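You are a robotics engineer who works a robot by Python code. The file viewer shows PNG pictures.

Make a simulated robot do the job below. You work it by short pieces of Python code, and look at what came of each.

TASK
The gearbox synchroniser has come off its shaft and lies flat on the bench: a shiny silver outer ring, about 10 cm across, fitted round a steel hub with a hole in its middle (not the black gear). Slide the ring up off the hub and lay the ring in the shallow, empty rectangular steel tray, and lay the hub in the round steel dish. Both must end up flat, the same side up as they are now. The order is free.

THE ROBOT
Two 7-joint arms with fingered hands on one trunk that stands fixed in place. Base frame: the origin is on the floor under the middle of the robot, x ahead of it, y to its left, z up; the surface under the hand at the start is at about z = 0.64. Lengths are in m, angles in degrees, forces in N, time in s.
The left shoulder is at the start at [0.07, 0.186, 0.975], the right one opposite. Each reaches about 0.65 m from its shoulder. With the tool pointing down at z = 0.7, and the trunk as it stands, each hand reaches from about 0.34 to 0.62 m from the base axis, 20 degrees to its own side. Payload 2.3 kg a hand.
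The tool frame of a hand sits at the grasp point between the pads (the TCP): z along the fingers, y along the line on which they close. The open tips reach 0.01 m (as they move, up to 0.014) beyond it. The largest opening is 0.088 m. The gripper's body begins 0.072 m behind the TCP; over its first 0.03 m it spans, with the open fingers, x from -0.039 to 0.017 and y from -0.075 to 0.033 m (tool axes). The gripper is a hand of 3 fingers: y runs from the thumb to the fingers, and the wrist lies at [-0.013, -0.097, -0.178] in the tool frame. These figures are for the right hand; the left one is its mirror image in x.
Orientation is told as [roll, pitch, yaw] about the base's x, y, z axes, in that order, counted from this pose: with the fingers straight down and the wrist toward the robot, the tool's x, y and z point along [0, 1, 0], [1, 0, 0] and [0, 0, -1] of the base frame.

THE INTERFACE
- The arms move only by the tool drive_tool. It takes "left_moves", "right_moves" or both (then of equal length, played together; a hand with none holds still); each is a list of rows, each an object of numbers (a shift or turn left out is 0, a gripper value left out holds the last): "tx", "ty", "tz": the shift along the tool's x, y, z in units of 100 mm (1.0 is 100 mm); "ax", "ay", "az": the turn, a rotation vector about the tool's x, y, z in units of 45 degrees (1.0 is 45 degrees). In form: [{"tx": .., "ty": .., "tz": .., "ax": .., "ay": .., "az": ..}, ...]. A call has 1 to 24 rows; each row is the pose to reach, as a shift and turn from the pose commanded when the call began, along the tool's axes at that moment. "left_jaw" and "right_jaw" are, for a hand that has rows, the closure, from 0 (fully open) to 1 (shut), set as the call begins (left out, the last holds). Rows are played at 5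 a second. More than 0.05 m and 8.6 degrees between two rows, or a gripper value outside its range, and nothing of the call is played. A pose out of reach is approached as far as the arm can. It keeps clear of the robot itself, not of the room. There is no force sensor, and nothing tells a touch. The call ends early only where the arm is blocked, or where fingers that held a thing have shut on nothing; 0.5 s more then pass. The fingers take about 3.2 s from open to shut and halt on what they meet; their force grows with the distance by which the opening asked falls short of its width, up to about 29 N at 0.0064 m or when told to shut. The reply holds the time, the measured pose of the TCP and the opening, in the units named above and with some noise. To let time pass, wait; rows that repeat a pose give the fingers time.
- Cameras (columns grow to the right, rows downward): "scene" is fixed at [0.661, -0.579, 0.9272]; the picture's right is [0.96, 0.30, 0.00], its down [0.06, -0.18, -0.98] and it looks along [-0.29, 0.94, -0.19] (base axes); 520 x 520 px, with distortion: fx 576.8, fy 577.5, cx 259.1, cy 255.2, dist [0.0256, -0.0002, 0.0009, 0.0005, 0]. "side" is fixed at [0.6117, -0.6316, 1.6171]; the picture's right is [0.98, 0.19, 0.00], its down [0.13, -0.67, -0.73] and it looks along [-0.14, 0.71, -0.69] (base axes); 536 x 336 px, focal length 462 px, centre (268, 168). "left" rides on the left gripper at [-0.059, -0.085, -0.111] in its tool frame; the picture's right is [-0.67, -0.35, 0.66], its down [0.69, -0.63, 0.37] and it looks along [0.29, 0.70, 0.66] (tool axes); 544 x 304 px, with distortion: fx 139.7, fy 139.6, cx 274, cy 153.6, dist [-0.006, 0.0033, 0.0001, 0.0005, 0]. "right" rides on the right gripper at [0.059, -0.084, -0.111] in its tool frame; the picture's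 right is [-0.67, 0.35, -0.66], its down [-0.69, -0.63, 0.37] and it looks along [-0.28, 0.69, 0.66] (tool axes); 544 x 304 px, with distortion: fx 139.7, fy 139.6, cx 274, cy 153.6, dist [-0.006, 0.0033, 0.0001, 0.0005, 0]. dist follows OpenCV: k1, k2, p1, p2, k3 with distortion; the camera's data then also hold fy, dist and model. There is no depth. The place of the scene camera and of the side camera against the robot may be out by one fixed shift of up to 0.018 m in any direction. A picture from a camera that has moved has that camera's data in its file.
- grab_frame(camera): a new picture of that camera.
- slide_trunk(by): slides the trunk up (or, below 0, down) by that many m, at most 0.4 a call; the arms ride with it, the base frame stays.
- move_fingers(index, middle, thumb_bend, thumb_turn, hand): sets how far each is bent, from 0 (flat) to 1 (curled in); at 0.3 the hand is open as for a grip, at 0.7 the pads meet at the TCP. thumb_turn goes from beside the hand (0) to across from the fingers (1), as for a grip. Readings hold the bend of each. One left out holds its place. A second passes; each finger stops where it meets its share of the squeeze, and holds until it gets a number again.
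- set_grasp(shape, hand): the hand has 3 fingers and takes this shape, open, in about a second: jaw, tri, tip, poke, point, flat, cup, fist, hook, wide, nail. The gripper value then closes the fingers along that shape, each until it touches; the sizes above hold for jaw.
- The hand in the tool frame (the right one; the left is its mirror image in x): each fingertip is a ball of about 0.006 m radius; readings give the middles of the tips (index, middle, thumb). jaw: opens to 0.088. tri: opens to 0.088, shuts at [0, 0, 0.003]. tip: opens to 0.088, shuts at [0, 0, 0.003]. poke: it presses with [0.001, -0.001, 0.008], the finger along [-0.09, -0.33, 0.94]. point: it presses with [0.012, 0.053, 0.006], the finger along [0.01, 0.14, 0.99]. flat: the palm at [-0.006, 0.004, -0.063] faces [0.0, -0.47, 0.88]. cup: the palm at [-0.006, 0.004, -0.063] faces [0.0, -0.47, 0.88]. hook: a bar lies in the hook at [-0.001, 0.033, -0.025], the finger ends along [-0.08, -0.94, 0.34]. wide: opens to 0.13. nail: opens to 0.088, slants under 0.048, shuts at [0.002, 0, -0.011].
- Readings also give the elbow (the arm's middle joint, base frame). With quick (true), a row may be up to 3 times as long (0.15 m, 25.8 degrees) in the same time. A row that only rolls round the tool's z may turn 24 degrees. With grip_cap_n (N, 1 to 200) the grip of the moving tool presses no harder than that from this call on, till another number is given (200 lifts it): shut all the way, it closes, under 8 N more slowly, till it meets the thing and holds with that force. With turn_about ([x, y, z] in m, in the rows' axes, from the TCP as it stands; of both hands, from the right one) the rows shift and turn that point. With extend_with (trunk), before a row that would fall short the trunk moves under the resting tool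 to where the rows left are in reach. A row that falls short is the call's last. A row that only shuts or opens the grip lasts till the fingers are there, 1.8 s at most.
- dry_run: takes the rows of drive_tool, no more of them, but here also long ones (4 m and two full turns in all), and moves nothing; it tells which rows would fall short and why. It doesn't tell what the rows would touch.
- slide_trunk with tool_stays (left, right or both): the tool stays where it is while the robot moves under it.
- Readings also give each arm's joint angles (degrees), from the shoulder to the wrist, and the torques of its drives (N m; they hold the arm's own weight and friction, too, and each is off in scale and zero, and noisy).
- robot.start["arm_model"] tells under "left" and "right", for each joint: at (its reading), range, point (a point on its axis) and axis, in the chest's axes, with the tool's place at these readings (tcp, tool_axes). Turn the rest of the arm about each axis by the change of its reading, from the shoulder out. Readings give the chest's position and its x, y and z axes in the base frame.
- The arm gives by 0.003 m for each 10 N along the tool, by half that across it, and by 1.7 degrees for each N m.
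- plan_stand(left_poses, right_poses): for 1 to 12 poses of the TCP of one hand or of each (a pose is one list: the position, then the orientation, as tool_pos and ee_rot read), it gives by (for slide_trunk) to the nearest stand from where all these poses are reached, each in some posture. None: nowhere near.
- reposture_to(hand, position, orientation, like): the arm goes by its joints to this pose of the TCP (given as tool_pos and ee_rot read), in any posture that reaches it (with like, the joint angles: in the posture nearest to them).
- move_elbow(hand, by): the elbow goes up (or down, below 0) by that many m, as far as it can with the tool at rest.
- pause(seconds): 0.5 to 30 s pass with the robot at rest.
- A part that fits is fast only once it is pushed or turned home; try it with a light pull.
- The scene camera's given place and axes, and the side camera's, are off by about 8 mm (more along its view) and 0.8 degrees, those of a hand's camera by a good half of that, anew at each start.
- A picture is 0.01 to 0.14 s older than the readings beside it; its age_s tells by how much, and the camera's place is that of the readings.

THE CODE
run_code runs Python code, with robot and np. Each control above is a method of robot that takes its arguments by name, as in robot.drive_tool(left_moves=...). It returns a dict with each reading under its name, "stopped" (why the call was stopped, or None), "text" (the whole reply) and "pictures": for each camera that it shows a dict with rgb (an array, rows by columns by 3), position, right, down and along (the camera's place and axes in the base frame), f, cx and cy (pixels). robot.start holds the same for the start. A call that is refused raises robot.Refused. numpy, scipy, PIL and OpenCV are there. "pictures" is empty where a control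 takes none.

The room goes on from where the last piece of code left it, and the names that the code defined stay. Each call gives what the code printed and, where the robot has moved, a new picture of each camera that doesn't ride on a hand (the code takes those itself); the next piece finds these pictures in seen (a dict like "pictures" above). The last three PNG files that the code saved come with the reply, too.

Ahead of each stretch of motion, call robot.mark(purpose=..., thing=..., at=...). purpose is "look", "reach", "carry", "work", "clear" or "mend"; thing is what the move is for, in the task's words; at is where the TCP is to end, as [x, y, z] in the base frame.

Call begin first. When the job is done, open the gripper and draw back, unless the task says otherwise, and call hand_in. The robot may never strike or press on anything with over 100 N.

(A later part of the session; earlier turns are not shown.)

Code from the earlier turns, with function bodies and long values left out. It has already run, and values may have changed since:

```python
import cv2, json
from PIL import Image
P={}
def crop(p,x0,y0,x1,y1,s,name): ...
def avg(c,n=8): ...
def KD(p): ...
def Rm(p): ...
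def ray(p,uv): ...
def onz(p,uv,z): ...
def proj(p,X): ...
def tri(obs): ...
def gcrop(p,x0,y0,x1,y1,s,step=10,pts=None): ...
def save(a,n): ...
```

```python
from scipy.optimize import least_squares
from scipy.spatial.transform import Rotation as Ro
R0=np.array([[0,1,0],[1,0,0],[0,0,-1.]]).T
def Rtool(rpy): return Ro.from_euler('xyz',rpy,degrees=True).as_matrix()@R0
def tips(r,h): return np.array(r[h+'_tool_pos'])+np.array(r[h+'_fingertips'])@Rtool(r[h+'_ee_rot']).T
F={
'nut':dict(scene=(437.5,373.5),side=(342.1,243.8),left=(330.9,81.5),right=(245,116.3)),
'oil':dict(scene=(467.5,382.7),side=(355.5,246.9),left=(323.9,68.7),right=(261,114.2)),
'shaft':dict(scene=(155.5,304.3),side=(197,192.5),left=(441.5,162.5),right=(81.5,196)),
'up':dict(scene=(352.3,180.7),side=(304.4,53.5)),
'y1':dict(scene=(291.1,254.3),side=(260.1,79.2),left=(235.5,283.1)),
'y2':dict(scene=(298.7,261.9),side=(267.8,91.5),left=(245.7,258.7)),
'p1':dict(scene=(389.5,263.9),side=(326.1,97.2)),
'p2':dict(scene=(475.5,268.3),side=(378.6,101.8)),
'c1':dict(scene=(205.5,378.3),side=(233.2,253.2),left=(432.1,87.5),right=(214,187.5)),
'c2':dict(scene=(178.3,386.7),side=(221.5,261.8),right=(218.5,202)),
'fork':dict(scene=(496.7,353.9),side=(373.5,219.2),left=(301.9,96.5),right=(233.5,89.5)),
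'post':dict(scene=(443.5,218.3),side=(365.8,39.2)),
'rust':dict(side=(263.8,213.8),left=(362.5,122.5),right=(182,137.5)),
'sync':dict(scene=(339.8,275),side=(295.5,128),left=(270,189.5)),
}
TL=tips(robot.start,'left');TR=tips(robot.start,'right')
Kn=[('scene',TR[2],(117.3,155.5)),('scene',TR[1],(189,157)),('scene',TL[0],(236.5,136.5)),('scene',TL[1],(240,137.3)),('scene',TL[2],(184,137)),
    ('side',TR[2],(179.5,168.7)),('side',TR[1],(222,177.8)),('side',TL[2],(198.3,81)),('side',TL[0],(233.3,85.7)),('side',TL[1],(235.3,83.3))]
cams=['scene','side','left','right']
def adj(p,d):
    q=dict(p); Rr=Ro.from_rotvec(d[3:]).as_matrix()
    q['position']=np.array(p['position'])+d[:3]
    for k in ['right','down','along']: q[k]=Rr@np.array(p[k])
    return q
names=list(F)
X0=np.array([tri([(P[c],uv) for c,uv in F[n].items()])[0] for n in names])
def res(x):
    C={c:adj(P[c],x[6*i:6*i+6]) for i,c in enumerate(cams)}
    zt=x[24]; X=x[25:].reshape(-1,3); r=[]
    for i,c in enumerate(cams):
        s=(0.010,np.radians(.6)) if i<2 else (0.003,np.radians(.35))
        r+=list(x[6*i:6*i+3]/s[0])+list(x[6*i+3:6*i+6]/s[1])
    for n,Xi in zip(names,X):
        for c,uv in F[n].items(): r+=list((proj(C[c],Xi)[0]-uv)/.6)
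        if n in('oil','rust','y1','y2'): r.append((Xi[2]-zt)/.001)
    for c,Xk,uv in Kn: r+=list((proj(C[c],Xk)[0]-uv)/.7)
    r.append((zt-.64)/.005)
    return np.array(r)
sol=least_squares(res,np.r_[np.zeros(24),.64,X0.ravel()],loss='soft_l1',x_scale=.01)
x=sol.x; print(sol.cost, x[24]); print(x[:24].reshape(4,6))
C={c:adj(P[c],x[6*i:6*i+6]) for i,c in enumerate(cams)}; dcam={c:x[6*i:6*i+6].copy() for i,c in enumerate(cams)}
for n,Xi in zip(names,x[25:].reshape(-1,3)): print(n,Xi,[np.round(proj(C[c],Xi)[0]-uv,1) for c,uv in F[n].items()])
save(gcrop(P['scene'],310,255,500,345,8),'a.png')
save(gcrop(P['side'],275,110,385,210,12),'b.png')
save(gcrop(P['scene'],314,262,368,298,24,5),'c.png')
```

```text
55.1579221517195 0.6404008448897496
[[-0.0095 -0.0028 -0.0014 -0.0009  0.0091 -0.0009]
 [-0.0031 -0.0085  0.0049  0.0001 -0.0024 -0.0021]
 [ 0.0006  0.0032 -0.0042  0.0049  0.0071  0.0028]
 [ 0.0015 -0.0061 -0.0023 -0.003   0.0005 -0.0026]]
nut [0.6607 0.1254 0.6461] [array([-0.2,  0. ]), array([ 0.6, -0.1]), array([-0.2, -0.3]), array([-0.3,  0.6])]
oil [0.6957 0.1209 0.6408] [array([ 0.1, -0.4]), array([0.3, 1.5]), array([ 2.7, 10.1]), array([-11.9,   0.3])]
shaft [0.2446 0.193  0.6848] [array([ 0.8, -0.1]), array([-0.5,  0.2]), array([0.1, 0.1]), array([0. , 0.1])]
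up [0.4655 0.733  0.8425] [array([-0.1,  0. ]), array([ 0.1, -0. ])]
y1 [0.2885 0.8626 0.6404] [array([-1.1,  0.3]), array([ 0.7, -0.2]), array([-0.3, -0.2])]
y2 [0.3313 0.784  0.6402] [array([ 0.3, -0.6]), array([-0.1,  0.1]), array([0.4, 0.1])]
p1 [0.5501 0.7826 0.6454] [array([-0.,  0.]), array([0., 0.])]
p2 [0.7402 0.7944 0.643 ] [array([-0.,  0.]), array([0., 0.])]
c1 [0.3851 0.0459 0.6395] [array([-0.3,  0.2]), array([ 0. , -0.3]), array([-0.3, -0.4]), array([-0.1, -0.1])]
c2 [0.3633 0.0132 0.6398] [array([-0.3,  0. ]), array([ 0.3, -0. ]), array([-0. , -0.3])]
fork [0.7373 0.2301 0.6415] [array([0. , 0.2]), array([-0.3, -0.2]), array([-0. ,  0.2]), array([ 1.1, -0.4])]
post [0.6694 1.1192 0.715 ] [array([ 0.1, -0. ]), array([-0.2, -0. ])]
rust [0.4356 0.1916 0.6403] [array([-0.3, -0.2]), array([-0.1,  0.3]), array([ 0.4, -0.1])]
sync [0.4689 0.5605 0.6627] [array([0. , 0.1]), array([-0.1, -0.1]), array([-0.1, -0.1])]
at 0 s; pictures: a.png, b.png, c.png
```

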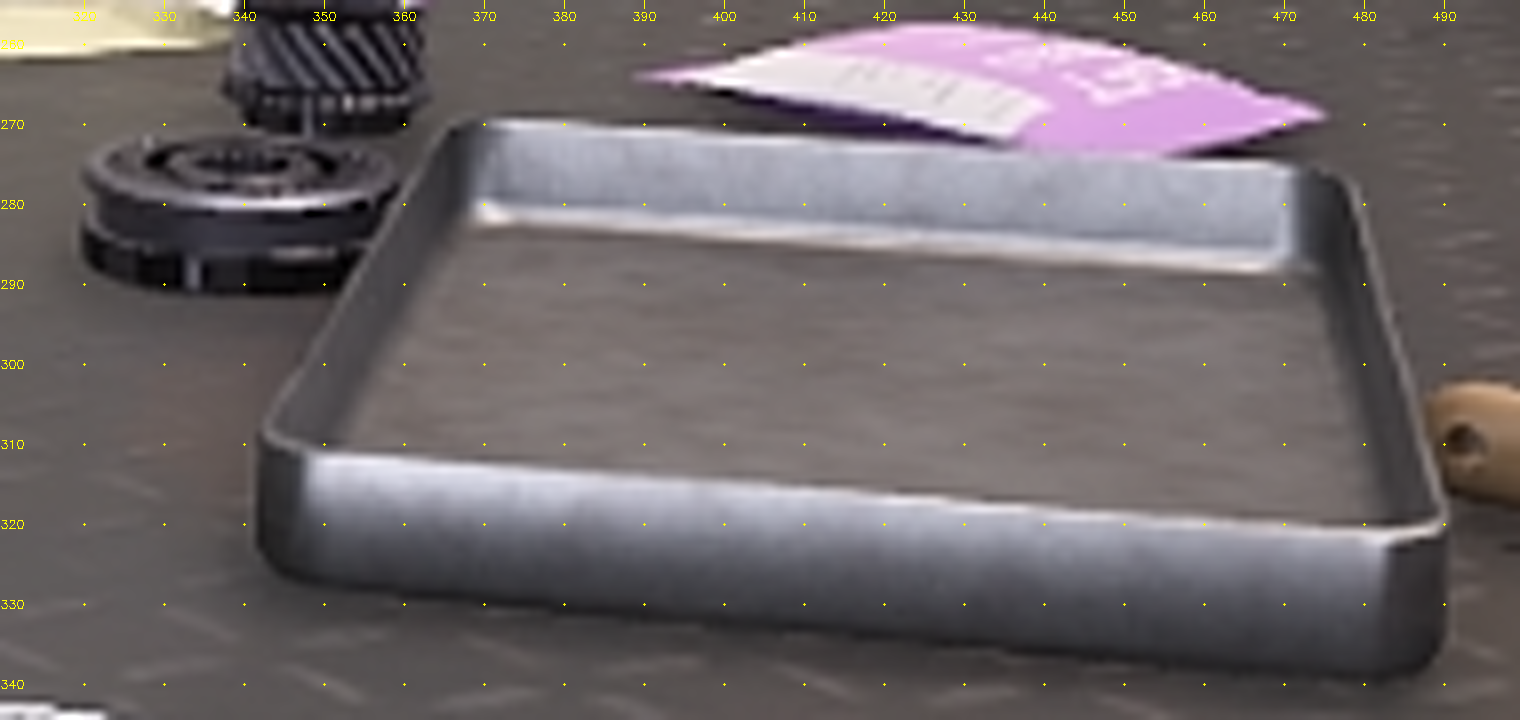

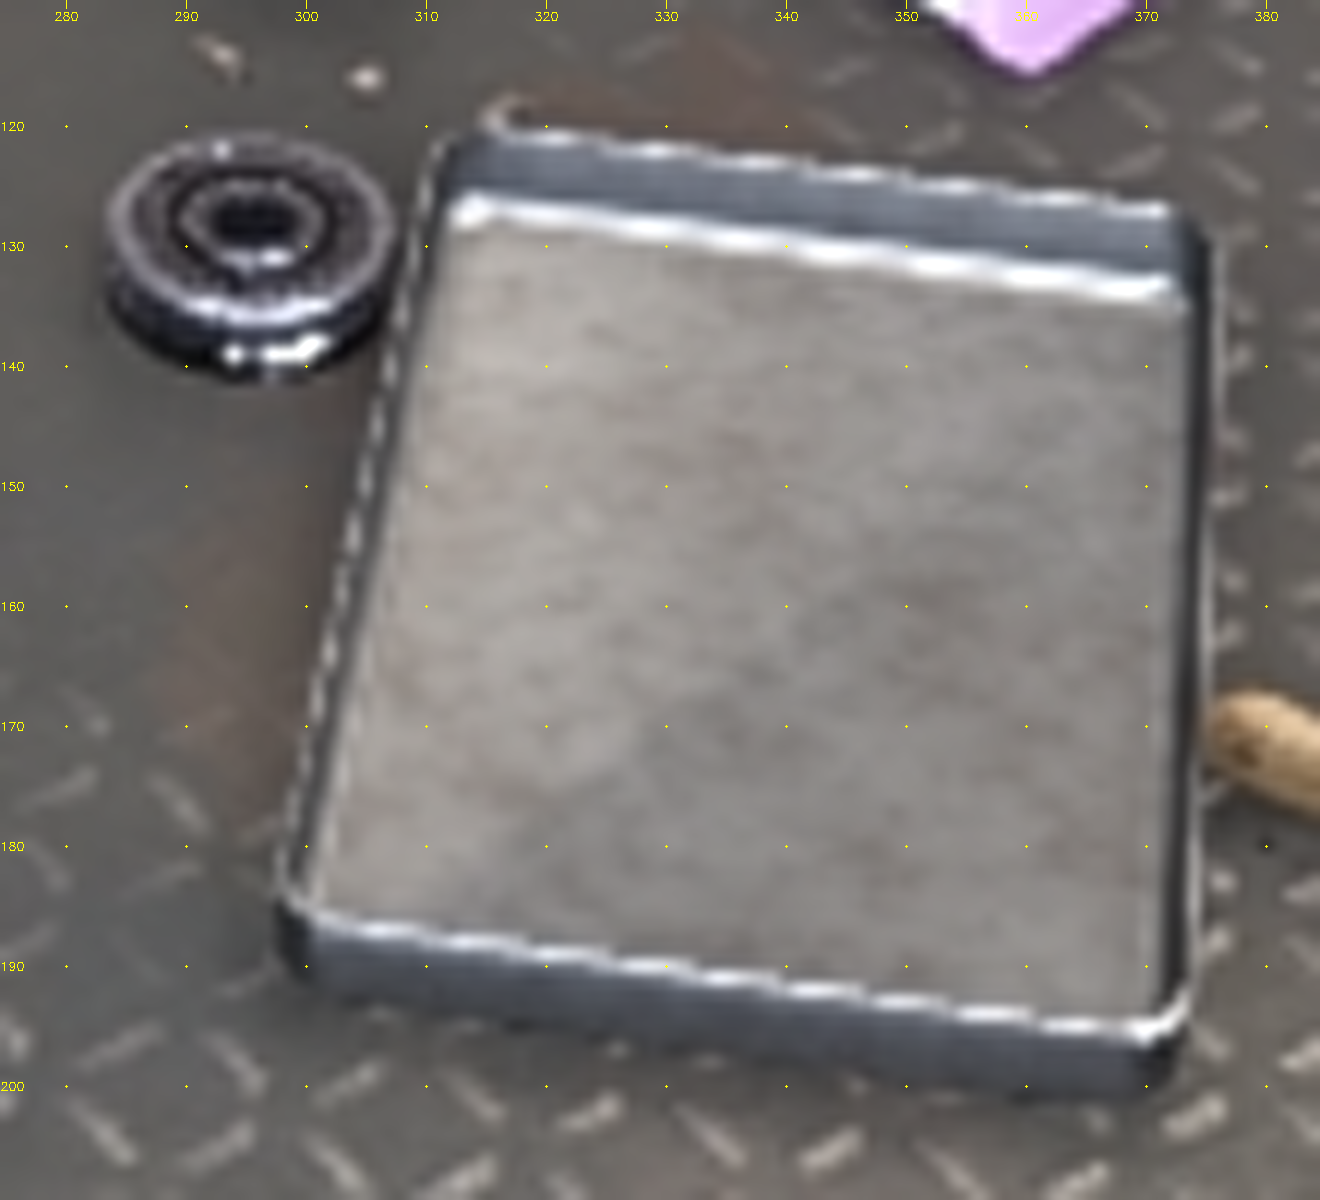

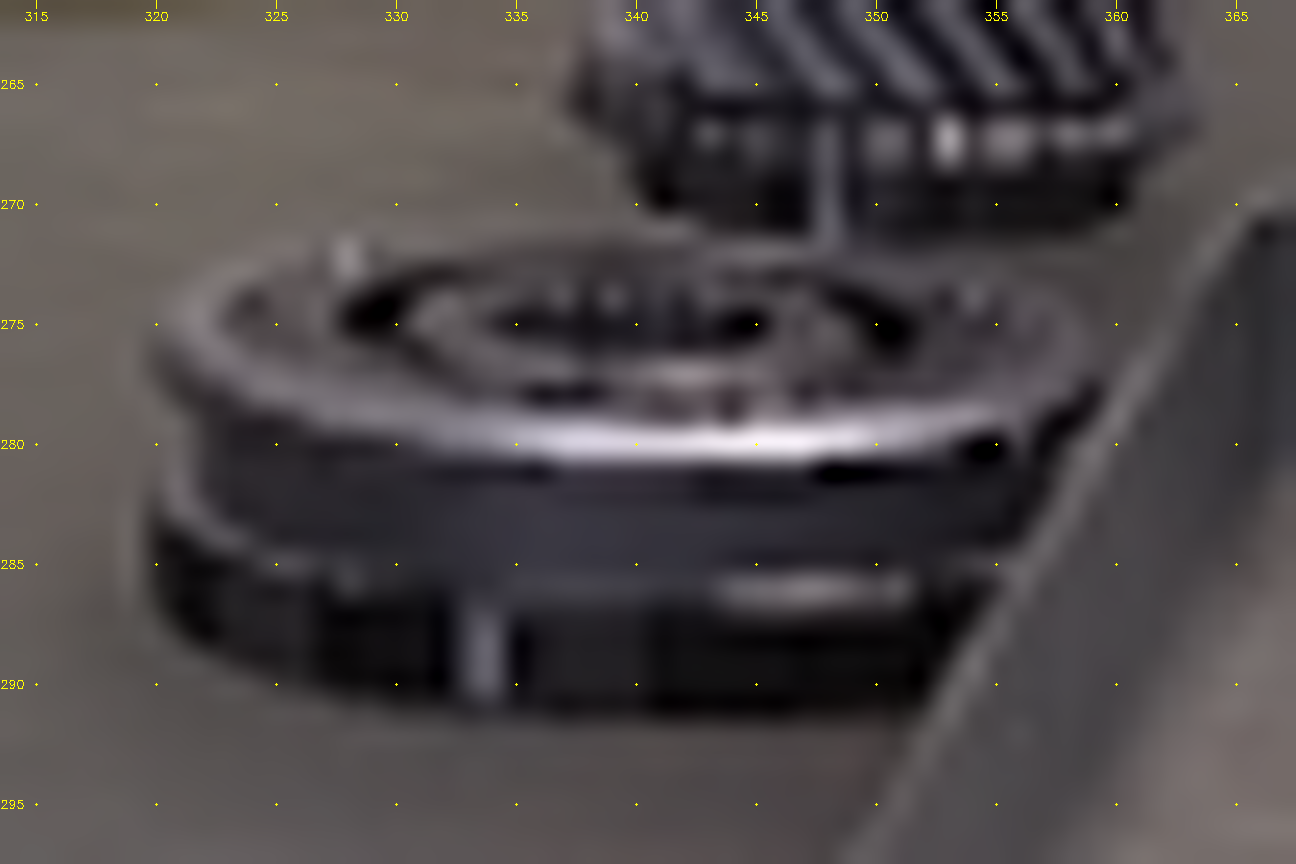

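```python
F['oil']=dict(scene=(467.5,382.7),side=(355.5,246.9))
F['oil2']=dict(left=(323.9,68.7),right=(261,114.2),side=(136+860/3.5-.5,925/3.5-.5))
names=list(F)
X0=np.array([tri([(P[c],uv) for c,uv in F[n].items()])[0] for n in names])
sol=least_squares(res,np.r_[np.zeros(24),.64,X0.ravel()],loss='soft_l1',x_scale=.01)
x=sol.x; print(sol.cost, x[24]); print(x[:24].reshape(4,6))
C={c:adj(P[c],x[6*i:6*i+6]) for i,c in enumerate(cams)}; dcam={c:x[6*i:6*i+6].copy() for i,c in enumerate(cams)}
XF=dict(zip(names,x[25:].reshape(-1,3)))
for n,Xi in XF.items(): print(n,Xi,[np.round(proj(C[c],Xi)[0]-uv,1) for c,uv in F[n].items()])
for a,b in [((366.5,269.3),(311.5,120.2)),((478,275.3),(376,127.3)),((490.5,321.5),(373.7,196)),((340.8,310.3),(297.3,185.6))]:
    print('tray',tri([(C['scene'],a),(C['side'],b)]))
def circ(c,r,z,n=48): 
    t=np.linspace(0,2*np.pi,n,endpoint=False); return np.c_[c[0]+r*np.cos(t),c[1]+r*np.sin(t),np.full(n,z)]
S=XF['sync']
pts=np.vstack([circ(S,.040,.6405),circ(S,.040,.661),circ(S,.033,.6625),circ(S,.018,.6625,24),circ(S,.012,.6625,16)])
a=gcrop(P['scene'],314,262,368,298,20,5,proj(C['scene'],pts)); b=gcrop(P['side'],278,116,314,146,30,5,proj(C['side'],pts))
save(np.vstack([a,b]),'a.png')
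save(gcrop(P['scene'],228,330,384,430,8),'b.png')
save(gcrop(P['side'],242,226,322,298,14),'c.png')
```

```text
14.0432541493358 0.6394083451691439
[[-0.0103 -0.0019 -0.0003 -0.0013  0.0069 -0.0013]
 [-0.0048 -0.0084  0.005   0.0004 -0.0048 -0.002 ]
 [-0.      0.0039 -0.003   0.0027  0.0045  0.0035]
 [ 0.0011 -0.0066 -0.0009 -0.0036 -0.0024 -0.0034]]
nut [0.661  0.1248 0.6476] [array([-0. , -0.1]), array([ 0.5, -0.1]), array([ 0.1, -0.2]), array([-0.6,  0.7])]
oil [0.696  0.127  0.6392] [array([-0.1, -0.2]), array([0.2, 0.2])]
shaft [0.2452 0.1925 0.6851] [array([ 0.7, -0.1]), array([-0.6,  0.2]), array([0. , 0.1]), array([0. , 0.2])]
up [0.4656 0.7335 0.8426] [array([-0.1,  0. ]), array([ 0.1, -0. ])]
y1 [0.2889 0.8642 0.6395] [array([-1.1,  0.4]), array([ 0.7, -0.2]), array([-0.3, -0.2])]
y2 [0.3317 0.7855 0.6393] [array([ 0.3, -0.4]), array([-0.1,  0.1]), array([0.4, 0.2])]
p1 [0.5506 0.7831 0.6457] [array([-0.,  0.]), array([0., 0.])]
p2 [0.7407 0.7951 0.6437] [array([-0., -0.]), array([0., 0.])]
c1 [0.3861 0.0451 0.6406] [array([-0.2,  0.2]), array([ 0. , -0.2]), array([-0.2, -0.3]), array([-0.1, -0.1])]
c2 [0.3643 0.0124 0.6409] [array([-0.3, -0. ]), array([0.2, 0.1]), array([-0. , -0.3])]
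fork [0.7376 0.2299 0.6429] [array([0.1, 0.1]), array([-0.4, -0.2]), array([0.2, 0.3]), array([ 0.7, -0.3])]
post [0.6699 1.1207 0.7154] [array([ 0.1, -0. ]), array([-0.2, -0. ])]
rust [0.437  0.1914 0.6397] [array([-0. ,  0.2]), array([-0. ,  0.5]), array([0.2, 0. ])]
sync [0.4694 0.5609 0.663 ] [array([0.1, 0. ]), array([-0.1, -0.1]), array([ 0. , -0.1])]
oil2 [0.7625 0.0864 0.6401] [array([-0.1,  0. ]), array([0.1, 0.1]), array([-0.,  0.])]
tray (array([0.5173, 0.6065, 0.6681]), [array([-0.1, -0. ]), array([ 0., -0.])])
tray (array([0.733 , 0.6113, 0.6677]), [array([-0.6, -0. ]), array([0.3, 0. ])])
tray (array([0.7329, 0.2923, 0.6695]), [array([0.2, 0. ]), array([-0.1, -0. ])])
tray (array([0.5152, 0.2909, 0.669 ]), [array([ 0.2, -0. ]), array([-0.1, -0. ])])
at 0 s; pictures: a.png, b.png, c.png
```

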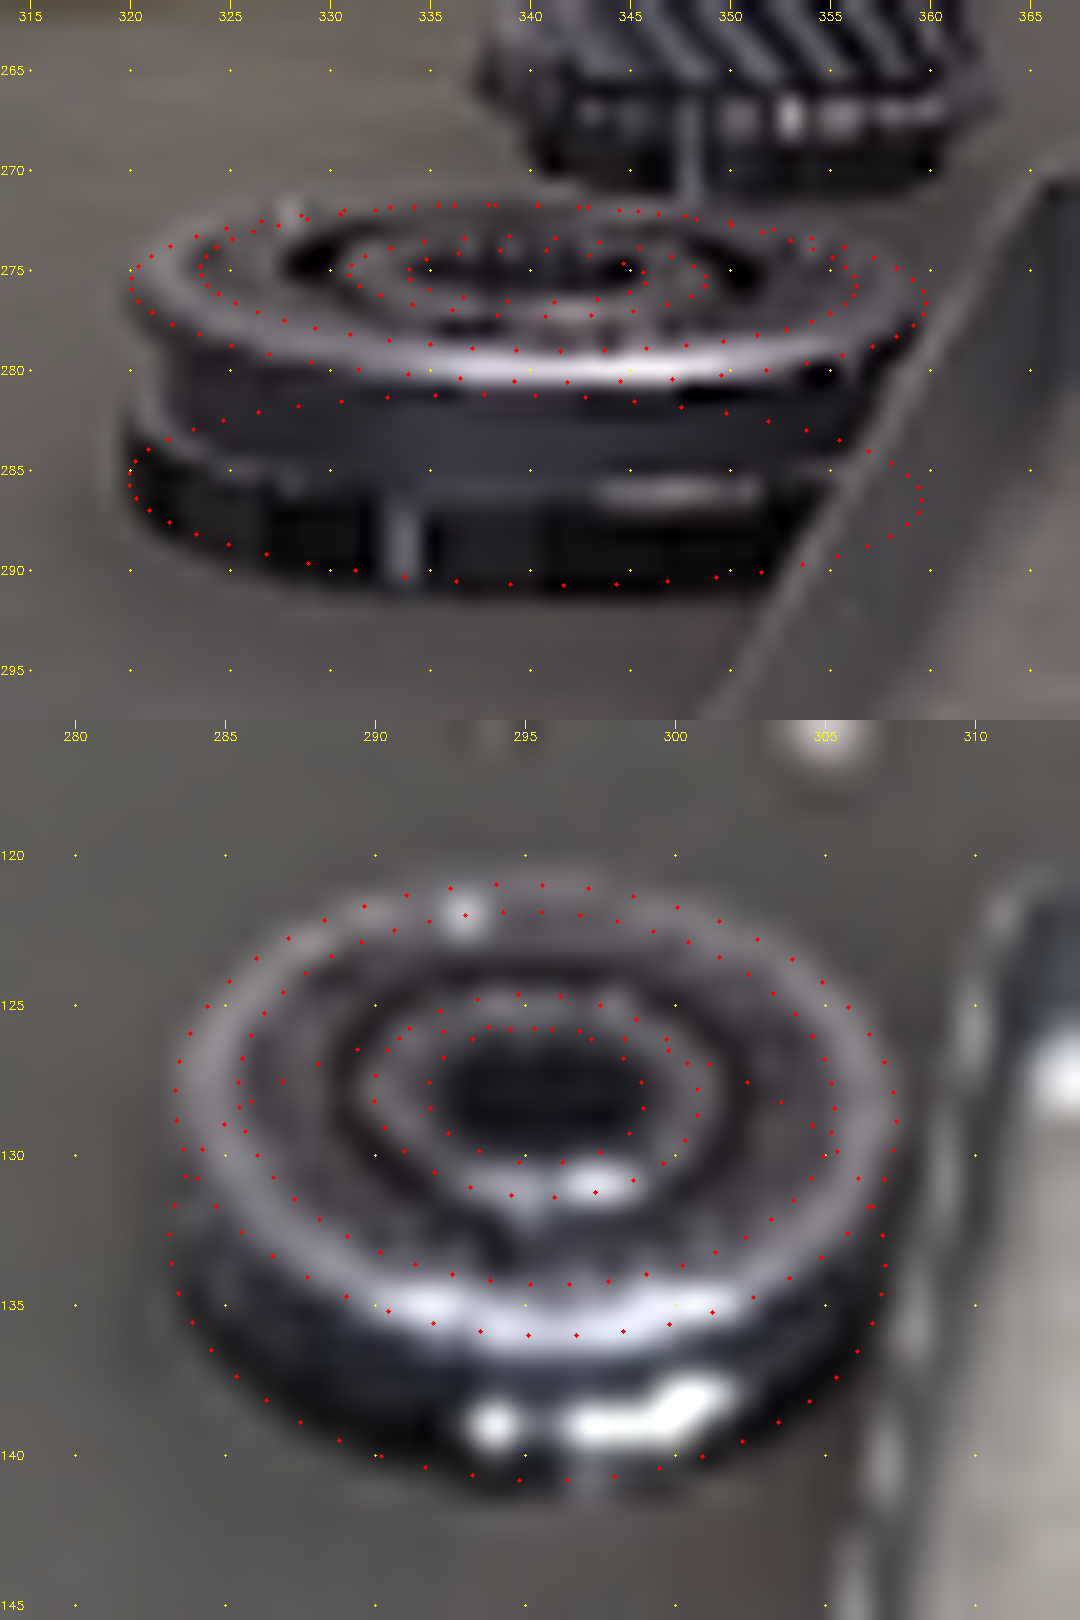

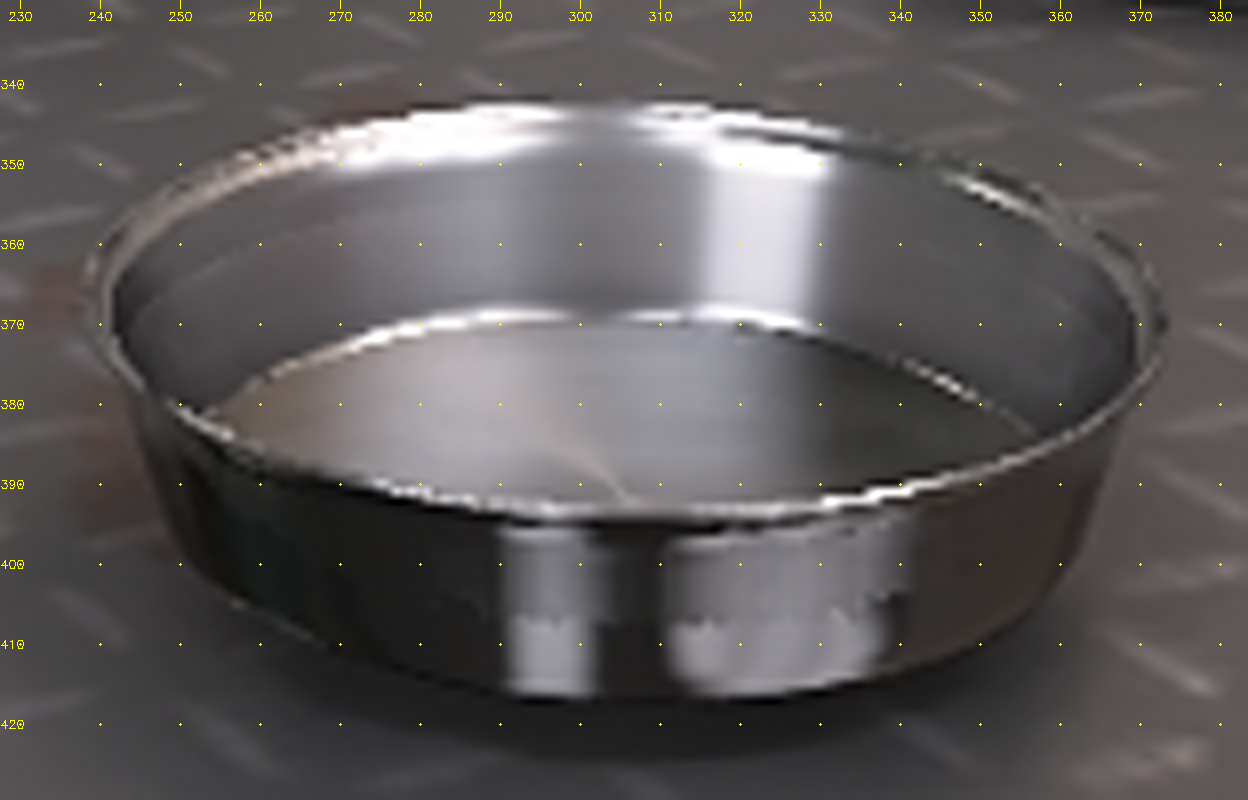

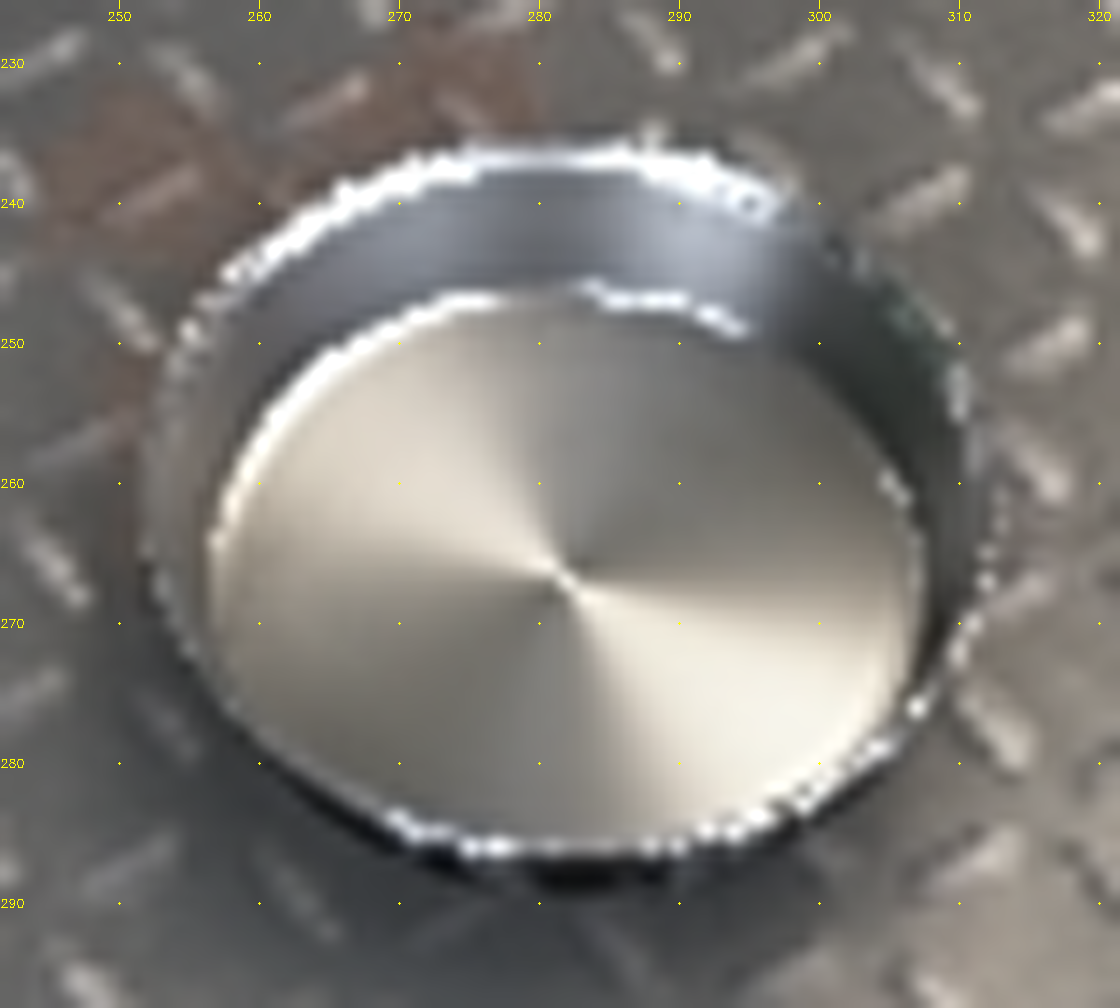

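```python
def fitcirc(obs,x0,fixz=None):
    def f(x):
        z=x[3] if fixz is None else fixz
        r=[]
        for p,uvs in obs:
            q=proj(p,circ(x,x[2],z,720))
            for uv in uvs:
                d=np.linalg.norm(q-uv,axis=1); i=d.argmin(); t=q[(i+1)%720]-q[i-1]; t/=np.linalg.norm(t); e=np.array(uv)-q[i]; r.append(t[0]*e[1]-t[1]*e[0])
        return np.array(r)
    s=least_squares(f,x0,x_scale=.01,diff_step=1e-4); return s.x,np.round(s.fun,1)
print(fitcirc([(C['scene'],[(238,366),(373.5,370),(303,342.5),(308,394.5),(270,346),(345,349.5),(270,390),(350,389)]),(C['side'],[(251.3,260),(313,263),(281,236),(283,286.7),(260,243.5),(304.5,279.5)])],[.52,.04,.077,.675]))
print(onz(C['side'],(281.8,267),.642))
print('lying shaft far end',tri([(C['scene'],(280,267)),(C['side'],(258.5,127.5))]))
for yaw in [45,55,65,75,90]:
    print(yaw,robot.plan_stand(left_poses=[[.469,.561,.655,0,0,yaw],[.469,.561,.73,0,0,yaw]])['text'])
for pos in [(.59,.45),(.60,.42),(.61,.40),(.62,.45)]:
    for yaw in [30,50,65]:
        print(pos,yaw,robot.plan_stand(left_poses=[[*pos,.657,0,0,yaw],[*pos,.72,0,0,yaw]])['text'])
```

```text
(array([0.5181, 0.019 , 0.0751, 0.6818]), array([-0. ,  0.3,  0.5,  0. ,  0. , -0.6,  0.2, -0.2,  0.2,  0. , -0.2,
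       -0.3, -0.2, -0.1]))
[0.5167 0.0263 0.642 ]
lying shaft far end (array([0.3549, 0.5149, 0.6827]), [array([-0.5,  0. ]), array([ 0.3, -0.1])])
45 by: None
55 by: None
65 by: None
75 by: None
90 by: None
(0.59, 0.45) 30 by: None
(0.59, 0.45) 50 by: None
(0.59, 0.45) 65 by: None
(0.6, 0.42) 30 by: None
(0.6, 0.42) 50 by: None
(0.6, 0.42) 65 by: None
(0.61, 0.4) 30 by: None
(0.61, 0.4) 50 by: None
(0.61, 0.4) 65 by: None
(0.62, 0.45) 30 by: None
(0.62, 0.45) 50 by: None
(0.62, 0.45) 65 by: None
at 0 s; pictures: scene, side
```

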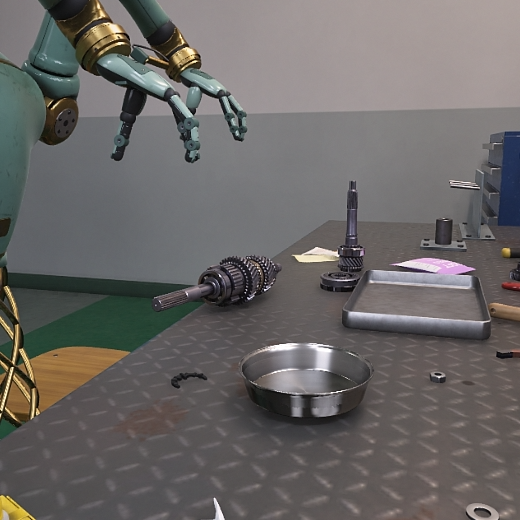

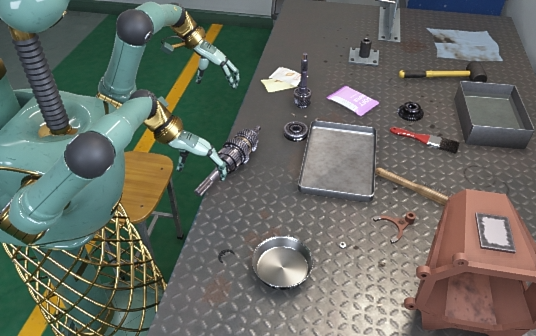

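```python
print(robot.plan_stand(left_poses=[[.45,.3,.7,0,0,20]]))
AM=robot.start['arm_model']
chestp=np.array(robot.start['chest position']); chestR=np.array(robot.start['chest axes']).T
def fk(q,h='left',dz=0,full=False):
    m=AM[h]; T=np.eye(4); pts=[]
    for i in range(7):
        a=np.array(m['axis'][i]);a/=np.linalg.norm(a);p=np.array(m['point'][i])
        pts.append(T[:3,:3]@p+T[:3,3])
        R=Ro.from_rotvec(a*np.radians(q[i]-m['at'][i])).as_matrix()
        Ti=np.eye(4);Ti[:3,:3]=R;Ti[:3,3]=p-R@p;T=T@Ti
    pos=chestp+[0,0,dz]+chestR@(T[:3,:3]@m['tcp']+T[:3,3]); R=chestR@T[:3,:3]@np.array(m['tool_axes']).T
    if full: return pos,R,chestp+[0,0,dz]+np.array(pts)@chestR.T
    return pos,R
print(fk(AM['left']['at'],full=True))
def ik(pos,R,h='left',dz=0,q0=None):
    rg=np.array(AM[h]['range']); q0=np.array(AM[h]['at'] if q0 is None else q0,float)
    def f(q):
        p,Rq=fk(q,h,dz); return np.r_[(p-pos)*1000,np.degrees(Ro.from_matrix(Rq@R.T).as_rotvec())*5,(q-q0)*.002]
    s=least_squares(f,np.clip(q0,rg[:,0]+1,rg[:,1]-1),bounds=(rg[:,0],rg[:,1]),max_nfev=80)
    return np.round(s.x),round(np.linalg.norm(s.fun[:3]),1),round(np.linalg.norm(s.fun[3:6])/5,1)
for dz in [0,-.05,-.1]:
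  for yaw in [30,45,60,75]:
    print(dz,yaw,ik(np.array([.469,.561,.655]),Rtool([0,0,yaw]),dz=dz))
cmd={'left':[np.array(robot.start['left_tool_pos']),Rtool([0,0,0])],'right':[np.array(robot.start['right_tool_pos']),Rtool([0,0,0])]}
def row(pos,R,h='left'):
    p0,Rc=cmd[h]; t=Rc.T@(np.array(pos)-p0)*10; a=np.degrees(Ro.from_matrix(Rc.T@R).as_rotvec())/45
    return dict(zip(['tx','ty','tz','ax','ay','az'],map(float,np.r_[t,a])))
for yaw in [45,60]:
    print(robot.dry_run(left_moves=[row([.469,.561,.75],Rtool([0,0,yaw])),row([.469,.561,.655],Rtool([0,0,yaw]))])['text'])
```

```text
{'stopped': None, 'text': 'by: 0.0', 'by': 0.0, 'pictures': {}}
(array([0.2708, 0.3629, 0.9417]), array([[ 0.0004,  1.    ,  0.0024],
       [ 1.    , -0.0004,  0.0009],
       [ 0.0009,  0.0024, -1.    ]]), array([[0.0707, 0.1331, 0.9751],
       [0.0707, 0.1868, 0.9751],
       [0.099 , 0.1758, 1.0366],
       [0.1698, 0.1726, 1.1822],
       [0.1781, 0.2431, 1.1748],
       [0.1735, 0.3755, 1.1193],
       [0.2066, 0.3755, 1.0755]]))
0 30 (array([ 70.,  41., -42.,  12., -97.,  33., 141.]), np.float64(28.5), np.float64(2.8))
0 45 (array([ 69.,  37., -63.,  12., -94.,  32., 170.]), np.float64(23.6), np.float64(2.2))
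0 60 (array([ 74.,  26., -64.,  34., -90.,  29., 172.]), np.float64(30.0), np.float64(4.0))
0 75 (array([ 75.,  36.,  -3.,  12., -21., -36.,  57.]), np.float64(30.5), np.float64(3.0))
-0.05 30 (array([ 77.,  42., -54.,  12., -94.,  41., 145.]), np.float64(17.7), np.float64(1.9))
-0.05 45 (array([ 74.,  38., -83.,  12., -80.,  40., 171.]), np.float64(12.7), np.float64(1.3))
-0.05 60 (array([ 81.,  24., -71.,  38., -90.,  36., 172.]), np.float64(21.6), np.float64(3.3))
-0.05 75 (array([ 82.,  38.,   3.,  12., -29., -43.,  54.]), np.float64(19.7), np.float64(2.2))
-0.1 30 (array([ 86.,  42., -63.,  12., -94.,  47., 149.]), np.float64(11.7), np.float64(1.4))
-0.1 45 (array([ 83.,  38., -82.,  12., -88.,  47., 172.]), np.float64(6.6), np.float64(0.8))
-0.1 60 (array([ 87.,  23., -78.,  41., -90.,  43., 172.]), np.float64(17.5), np.float64(2.8))
-0.1 75 (array([ 90.,  39.,   4.,  12., -32., -49.,  50.]), np.float64(13.7), np.float64(1.6))
left hand would fall short: row 1, 2 (row 1: the arm is stretched; short by 0.012 m and 2.0 degrees; no clear posture reaches the last pose from here; with extend_with the robot looks for a place from which the rows are in reach)
left fingertips at the last pose, as now bent (base frame): [[0.506, 0.591, 0.654], [0.497, 0.601, 0.653], [0.433, 0.524, 0.655]]
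left hand would fall short: row 1, 2 (row 1: joint 7 at its end (1 is at the shoulder); short by 0.023 m and 4.0 degrees; no clear posture reaches the last pose from here; with extend_with the robot looks for a place from which the rows are in reach)
left fingertips at the last pose, as now bent (base frame): [[0.497, 0.6, 0.654], [0.485, 0.607, 0.653], [0.443, 0.516, 0.655]]
at 0 s; pictures: scene, side
```

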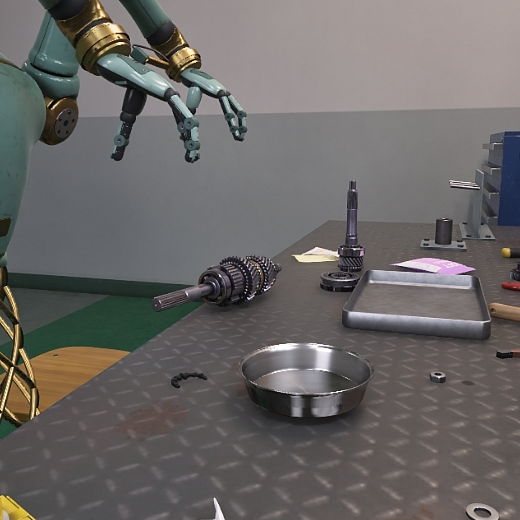

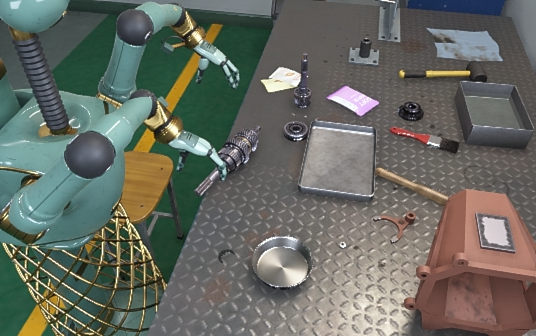

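```python
import time
def fkJ(q,h='left',dz=0):
    m=AM[h]; Rr=np.eye(3); t=np.zeros(3); A=[];Pn=[]
    for i in range(7):
        a=AX[h][i];p=PT[h][i]
        A.append(Rr@a);Pn.append(Rr@p+t)
        th=np.radians(q[i]-m['at'][i]);K=KK[h][i]
        R=np.eye(3)+np.sin(th)*K+(1-np.cos(th))*K@K
        t=t+Rr@(p-R@p);Rr=Rr@R
    e=Rr@m['tcp']+t; A=np.array(A);Pn=np.array(Pn)
    J=np.vstack([chestR@np.cross(A,e-Pn).T,chestR@A.T])*np.pi/180
    return chestp+[0,0,dz]+chestR@e,chestR@Rr@np.array(m['tool_axes']).T,J
AX={h:[np.array(a)/np.linalg.norm(a) for a in AM[h]['axis']] for h in AM};PT={h:np.array(AM[h]['point']) for h in AM}
KK={h:[np.array([[0,-a[2],a[1]],[a[2],0,-a[0]],[-a[1],a[0],0]]) for a in AX[h]] for h in AM}
def ik(pos,R,h='left',dz=0,q0=None,mg=4,emin=12):
    rg=np.array(AM[h]['range'])+[mg,-mg]; rg[3,0]=emin; q0=np.array(AM[h]['at'] if q0 is None else q0,float)
    W=np.r_[[1000]*3,[57.3*20]*3]
    def f(q):
        p,Rq,J=fkJ(q,h,dz); return np.r_[np.r_[p-pos,cv2.Rodrigues(Rq@R.T)[0].ravel()]*W,(q-q0)*.003]
    def jf(q): return np.vstack([fkJ(q,h,dz)[2]*W[:,None],np.eye(7)*.003])
    s=least_squares(f,np.clip(q0,rg[:,0]+1,rg[:,1]-1),jf,bounds=(rg[:,0],rg[:,1]),max_nfev=60)
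    return np.round(s.x),round(float(np.linalg.norm(s.fun[:3])),1)
qa=[83,38,-82,30,-88,47,160];qb=[90,39,4,30,-32,-49,50];qc=[90,30,-70,30,60,-49,0];qd=[83,38,-82,30,-88,47,-160]
t=time.time()
for yaw,roll,pitch in [(45,0,-3),(45,0,-5),(55,0,-5),(55,-10,-3),(55,-10,-5),(60,-10,-5),(60,-15,-3),(65,-20,0),(70,-20,-3),(80,-25,0),(90,-30,0)]:
    print(yaw,roll,pitch,[ik(np.array([.469,.561,.655]),Rtool([roll,pitch,yaw]),dz=-.13,q0=q) for q in (qa,qb,qc)])
print(time.time()-t)
for uv in [(45,110),(40,150),(22,200),(6,260),(12,300),(35,380),(38,410)]:
    o,d=ray(C['scene'],uv); print(uv,o+d*(0.02-o[1])/d[1])
print([onz(C['side'],uv,.64) for uv in [(202,200),(232,125),(156,310)]])
```

```text
45 0 -3 [(array([ 89.,  34., -82.,  23., -87.,  47., 165.]), 0.0), (array([102.,  48.,  14.,  23., -28., -37.,   8.]), 0.0), (array([ 95.,  35., -59.,  23.,  66., -42., -14.]), 0.0)]
45 0 -5 [(array([ 90.,  29., -80.,  33., -83.,  45., 156.]), 0.0), (array([109.,  49.,   8.,  33., -33., -30.,  14.]), 0.0), (array([ 98.,  31., -58.,  33.,  71., -37., -23.]), 0.0)]
55 0 -5 [(array([ 91.,  23., -80.,  41., -90.,  42., 168.]), 6.4), (array([108.,  44.,   2.,  33., -37., -32.,  33.]), 0.0), (array([ 95.,  28., -65.,  33.,  67., -37.,  -4.]), 0.0)]
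55 -10 -3 [(array([ 92.,  31., -73.,  33., -88.,  44., 167.]), 0.0), (array([108.,  51.,  11.,  33., -32., -31.,  23.]), 0.0), (array([ 98.,  33., -57.,  33.,  72., -38., -12.]), 0.0)]
55 -10 -5 [(array([ 91.,  27., -76.,  40., -79.,  43., 161.]), 0.0), (array([113.,  52.,   8.,  40., -38., -26.,  29.]), 0.0), (array([101.,  31., -55.,  40.,  74., -34., -19.]), 0.0)]
60 -10 -5 [(array([ 94.,  26., -71.,  41., -90.,  39., 168.]), 0.1), (array([113.,  50.,   4.,  41., -43., -26.,  42.]), 0.0), (array([100.,  29., -56.,  41.,  71., -32., -10.]), 0.0)]
60 -15 -3 [(array([ 96.,  30., -66.,  39., -90.,  40., 166.]), 0.0), (array([112.,  52.,   6.,  39., -32., -26.,  31.]), 0.0), (array([101.,  32., -54.,  39.,  74., -35., -12.]), 0.0)]
65 -20 0 [(array([ 98.,  29., -63.,  44., -90.,  40., 168.]), 6.3), (array([112.,  53.,   6.,  38., -26., -27.,  34.]), 0.0), (array([101.,  34., -52.,  38.,  72., -36.,  -5.]), 0.0)]
70 -20 -3 [(array([100.,  25., -61.,  51., -90.,  33., 168.]), 4.9), (array([117.,  49.,  -4.,  48., -38., -19.,  54.]), 0.0), (array([105.,  30., -48.,  48.,  68., -26.,  -5.]), 0.0)]
80 -25 0 [(array([107.,  23., -54.,  64., -90.,  25., 168.]), 21.6), (array([118.,  46.,  -8.,  50., -40., -19.,  71.]), 0.0), (array([103.,  27., -54.,  50.,  74., -27.,   8.]), 0.0)]
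90 -30 0 [(array([113.,  24., -44.,  70., -90.,  10., 168.]), 24.0), (array([117.,  38., -21.,  57., -38., -12.,  93.]), 0.0), (array([104.,  23., -53.,  57.,  73., -20.,  18.]), 0.0)]
0.5600531101226807
(45, 110) [0.2006 0.02   0.967 ]
(40, 150) [0.1891 0.02   0.9205]
(22, 200) [0.157  0.02   0.8595]
(6, 260) [0.1248 0.02   0.7819]
(12, 300) [0.1285 0.02   0.7291]
(35, 380) [0.1538 0.02   0.6219]
(38, 410) [0.1548 0.02   0.5797]
[array([0.2522, 0.208 , 0.64  ]), array([0.2508, 0.5625, 0.64  ]), array([ 0.2492, -0.1467,  0.64  ])]
at 0 s; pictures: none, as the robot has not moved
```

```python
for yaw,roll,pitch in [(48,0,-3),(48,0,-4),(50,0,-4),(50,-3,-3),(50,-3,-4),(52,-3,-4),(52,-5,-3),(54,-5,-4),(55,-7,-3),(55,-7,-4)]:
    poses=[[.4694,.561,.655,roll,pitch,yaw],[.4694,.561,.71,roll,pitch,yaw],[.585,.37,.657,roll,pitch,yaw-26],[.585,.37,.71,roll,pitch,yaw-26]]
    print(yaw,roll,pitch,robot.plan_stand(left_poses=poses)['text'],[ik(np.array(p[:3]),Rtool(p[3:]),dz=-.12,q0=qa,mg=0) for p in poses[:3]])
for yaw in [-30,-20,-10,0]:
    q,e=ik(np.array([.518,.022,.657]),Rtool([-3,-4,yaw]),dz=-.12,q0=qa); print(yaw,q,e,fk(q,dz=-.12,full=True)[2][[3,5,6]])
```

```text
48 0 -3 by: None [(array([ 87.,  33., -83.,  22., -88.,  46., 170.]), 0.0), (array([ 95.,  33., -90.,  22., -88.,  53., 171.]), 0.0), (array([ 89.,  10., -75.,  23., -93.,  45., 165.]), 0.0)]
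48 0 -4 by: None [(array([ 87.,  30., -81.,  28., -86.,  44., 165.]), 0.0), (array([ 94.,  30., -93.,  29., -82.,  53., 167.]), 0.0), (array([ 91.,   7., -72.,  29., -94.,  42., 160.]), 0.0)]
50 0 -4 by: None [(array([ 87.,  30., -82.,  28., -87.,  44., 169.]), 0.0), (array([ 93.,  29., -94.,  29., -83.,  53., 170.]), 0.0), (array([ 91.,   7., -71.,  30., -96.,  42., 163.]), 0.0)]
50 -3 -3 by: None [(array([ 87.,  33., -81.,  24., -86.,  46., 170.]), 0.0), (array([ 95.,  33., -91.,  25., -84.,  54., 171.]), 0.0), (array([ 90.,  10., -71.,  25., -95.,  44., 165.]), 0.0)]
50 -3 -4 by: None [(array([ 88.,  30., -81.,  30., -83.,  45., 165.]), 0.0), (array([ 94.,  30., -91.,  30., -81.,  53., 167.]), 0.0), (array([ 91.,   7., -72.,  30., -90.,  43., 160.]), 0.0)]
52 -3 -4 by: None [(array([ 88.,  29., -79.,  30., -87.,  44., 168.]), 0.0), (array([ 94.,  29., -91.,  31., -84.,  52., 170.]), 0.0), (array([ 91.,   7., -71.,  31., -94.,  42., 163.]), 0.0)]
52 -5 -3 by: None [(array([ 89.,  32., -77.,  27., -89.,  44., 170.]), 0.0), (array([ 95.,  32., -88.,  27., -85.,  53., 172.]), 0.0), (array([ 90.,   9., -73.,  27., -91.,  44., 165.]), 0.0)]
54 -5 -4 by: None [(array([ 89.,  29., -77.,  32., -88.,  43., 169.]), 0.0), (array([ 95.,  28., -90.,  33., -83.,  52., 171.]), 0.0), (array([ 91.,   6., -72.,  33., -91.,  42., 164.]), 0.0)]
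55 -7 -3 by: None [(array([ 89.,  31., -75.,  29., -90.,  43., 171.]), 0.0), (array([ 97.,  30., -83.,  32., -90.,  51., 172.]), 1.0), (array([ 91.,   8., -71.,  30., -92.,  43., 167.]), 0.0)]
55 -7 -4 by: None [(array([ 90.,  29., -76.,  34., -86.,  42., 168.]), 0.0), (array([ 95.,  28., -88.,  34., -83.,  52., 170.]), 0.0), (array([ 92.,   6., -70.,  34., -90.,  42., 163.]), 0.0)]
-30 [ 121.   -6.   15.   76. -145.   10.  128.] 0.0 [[0.2768 0.1569 0.9529]
 [0.4338 0.0979 0.8226]
 [0.4631 0.078  0.7806]]
-20 [ 124.  -14.   10.   79. -131.    5.  130.] 0.0 [[0.2667 0.1275 0.9599]
 [0.4219 0.0781 0.8235]
 [0.4548 0.0637 0.7819]]
-10 [ 127.  -19.    7.   82. -155.    2.  168.] 7.4 [[0.2566 0.1096 0.9665]
 [0.4124 0.0689 0.828 ]
 [0.4475 0.0599 0.7867]]
0 [125. -17.  15.  79. -74. -15.  91.] 0.0 [[0.2613 0.1141 0.9614]
 [0.4104 0.0454 0.8265]
 [0.4465 0.0431 0.7852]]
at 0 s; pictures: scene, side
```

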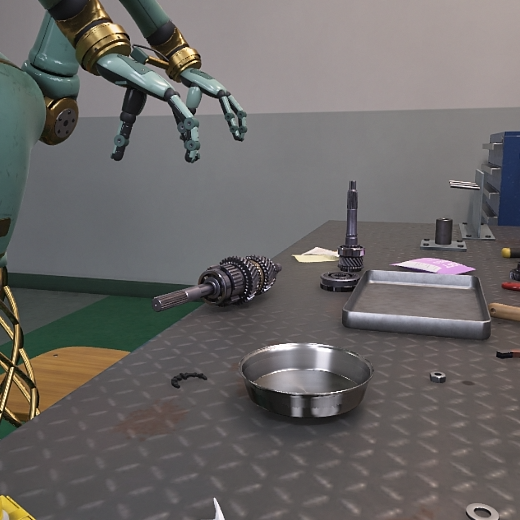

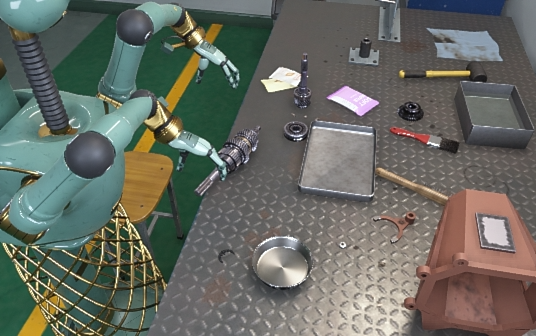

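```python
for pitch in [-4,-6,-8,-12,-16,-20]:
    print(pitch,robot.plan_stand(left_poses=[[.4694,.561,.655,0,pitch,48]])['text'],robot.plan_stand(left_poses=[[.585,.37,.657,0,pitch,22]])['text'])
up=np.array([0,0,.12])
for yaw,roll,pitch in [(48,0,-3),(50,-3,-4),(54,-5,-4),(54,-5,-6)]:
    R=Rtool([roll,pitch,yaw]);R2=Rtool([roll,pitch,yaw-26])
    print(yaw,roll,pitch,robot.dry_run(left_moves=[row(up+[.4694,.561,.72],R),row(up+[.4694,.561,.655],R),row(up+[.4694,.561,.71],R),row(up+[.585,.37,.71],R2),row(up+[.585,.37,.657],R2)])['text'])
```

```text
-4 by: None by: None
-6 by: None by: None
-8 by: None by: None
-12 by: -0.2 by: -0.1
-16 by: -0.2 by: -0.2
-20 by: -0.2 by: -0.2
48 0 -3 every row is in reach
left fingertips at the last pose, as now bent (base frame): [[0.631, 0.382, 0.778], [0.627, 0.396, 0.777], [0.538, 0.35, 0.774]]
50 -3 -4 every row is in reach
left fingertips at the last pose, as now bent (base frame): [[0.631, 0.384, 0.779], [0.626, 0.397, 0.778], [0.538, 0.348, 0.773]]
54 -5 -4 every row is in reach
left fingertips at the last pose, as now bent (base frame): [[0.63, 0.387, 0.779], [0.624, 0.4, 0.777], [0.54, 0.345, 0.773]]
54 -5 -6 every row is in reach
left fingertips at the last pose, as now bent (base frame): [[0.63, 0.387, 0.781], [0.624, 0.4, 0.779], [0.54, 0.345, 0.771]]
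at 0 s; pictures: scene, side
```

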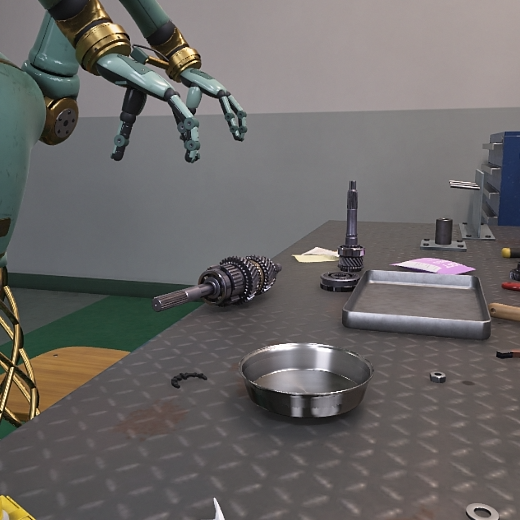

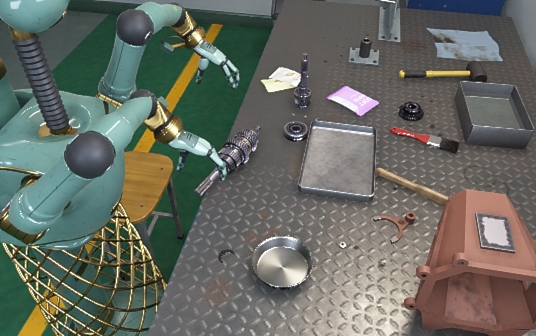

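```python
for yaw,roll,pitch in [(48,0,-1),(48,0,-2),(50,-2,-2),(50,-2,-3),(52,-2,-3),(52,-3,-3),(52,-3,-3.5),(54,-3,-4),(54,-5,-3),(56,-5,-4)]:
    R=Rtool([roll,pitch,yaw]);R2=Rtool([roll,pitch,yaw-26])
    print(yaw,roll,pitch,robot.dry_run(left_moves=[row(up+[.4694,.561,.71],R),row(up+[.4694,.561,.655],R)])['text'])
```

```text
48 0 -1 left hand would fall short: row 1, 2 (row 1: joint 7 at its end (1 is at the shoulder); short by 0.006 m and 1.0 degrees; no clear posture reaches the last pose from here; it does with the tool turned by [11.0, -10.0, 0.0] degrees about the base axes; with extend_with the robot looks for a place from which the rows are in reach)
left fingertips at the last pose, as now bent (base frame): [[0.505, 0.593, 0.774], [0.495, 0.603, 0.773], [0.435, 0.523, 0.774]]
48 0 -2 every row is in reach
left fingertips at the last pose, as now bent (base frame): [[0.505, 0.593, 0.775], [0.495, 0.603, 0.774], [0.435, 0.523, 0.773]]
50 -2 -2 every row is in reach
left fingertips at the last pose, as now bent (base frame): [[0.504, 0.594, 0.775], [0.494, 0.604, 0.774], [0.436, 0.521, 0.773]]
50 -2 -3 every row is in reach
left fingertips at the last pose, as now bent (base frame): [[0.504, 0.594, 0.776], [0.494, 0.604, 0.775], [0.436, 0.521, 0.772]]
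52 -2 -3 every row is in reach
left fingertips at the last pose, as now bent (base frame): [[0.503, 0.595, 0.776], [0.492, 0.605, 0.775], [0.438, 0.52, 0.772]]
52 -3 -3 every row is in reach
left fingertips at the last pose, as now bent (base frame): [[0.503, 0.595, 0.776], [0.492, 0.605, 0.775], [0.438, 0.52, 0.772]]
52 -3 -3.5 every row is in reach
left fingertips at the last pose, as now bent (base frame): [[0.503, 0.595, 0.777], [0.492, 0.605, 0.775], [0.438, 0.52, 0.771]]
54 -3 -4 every row is in reach
left fingertips at the last pose, as now bent (base frame): [[0.501, 0.596, 0.777], [0.491, 0.605, 0.776], [0.439, 0.519, 0.771]]
54 -5 -3 every row is in reach
left fingertips at the last pose, as now bent (base frame): [[0.501, 0.596, 0.777], [0.491, 0.605, 0.774], [0.439, 0.519, 0.772]]
56 -5 -4 every row is in reach
left fingertips at the last pose, as now bent (base frame): [[0.5, 0.597, 0.777], [0.489, 0.606, 0.775], [0.441, 0.518, 0.771]]
at 0 s; pictures: scene, side
```

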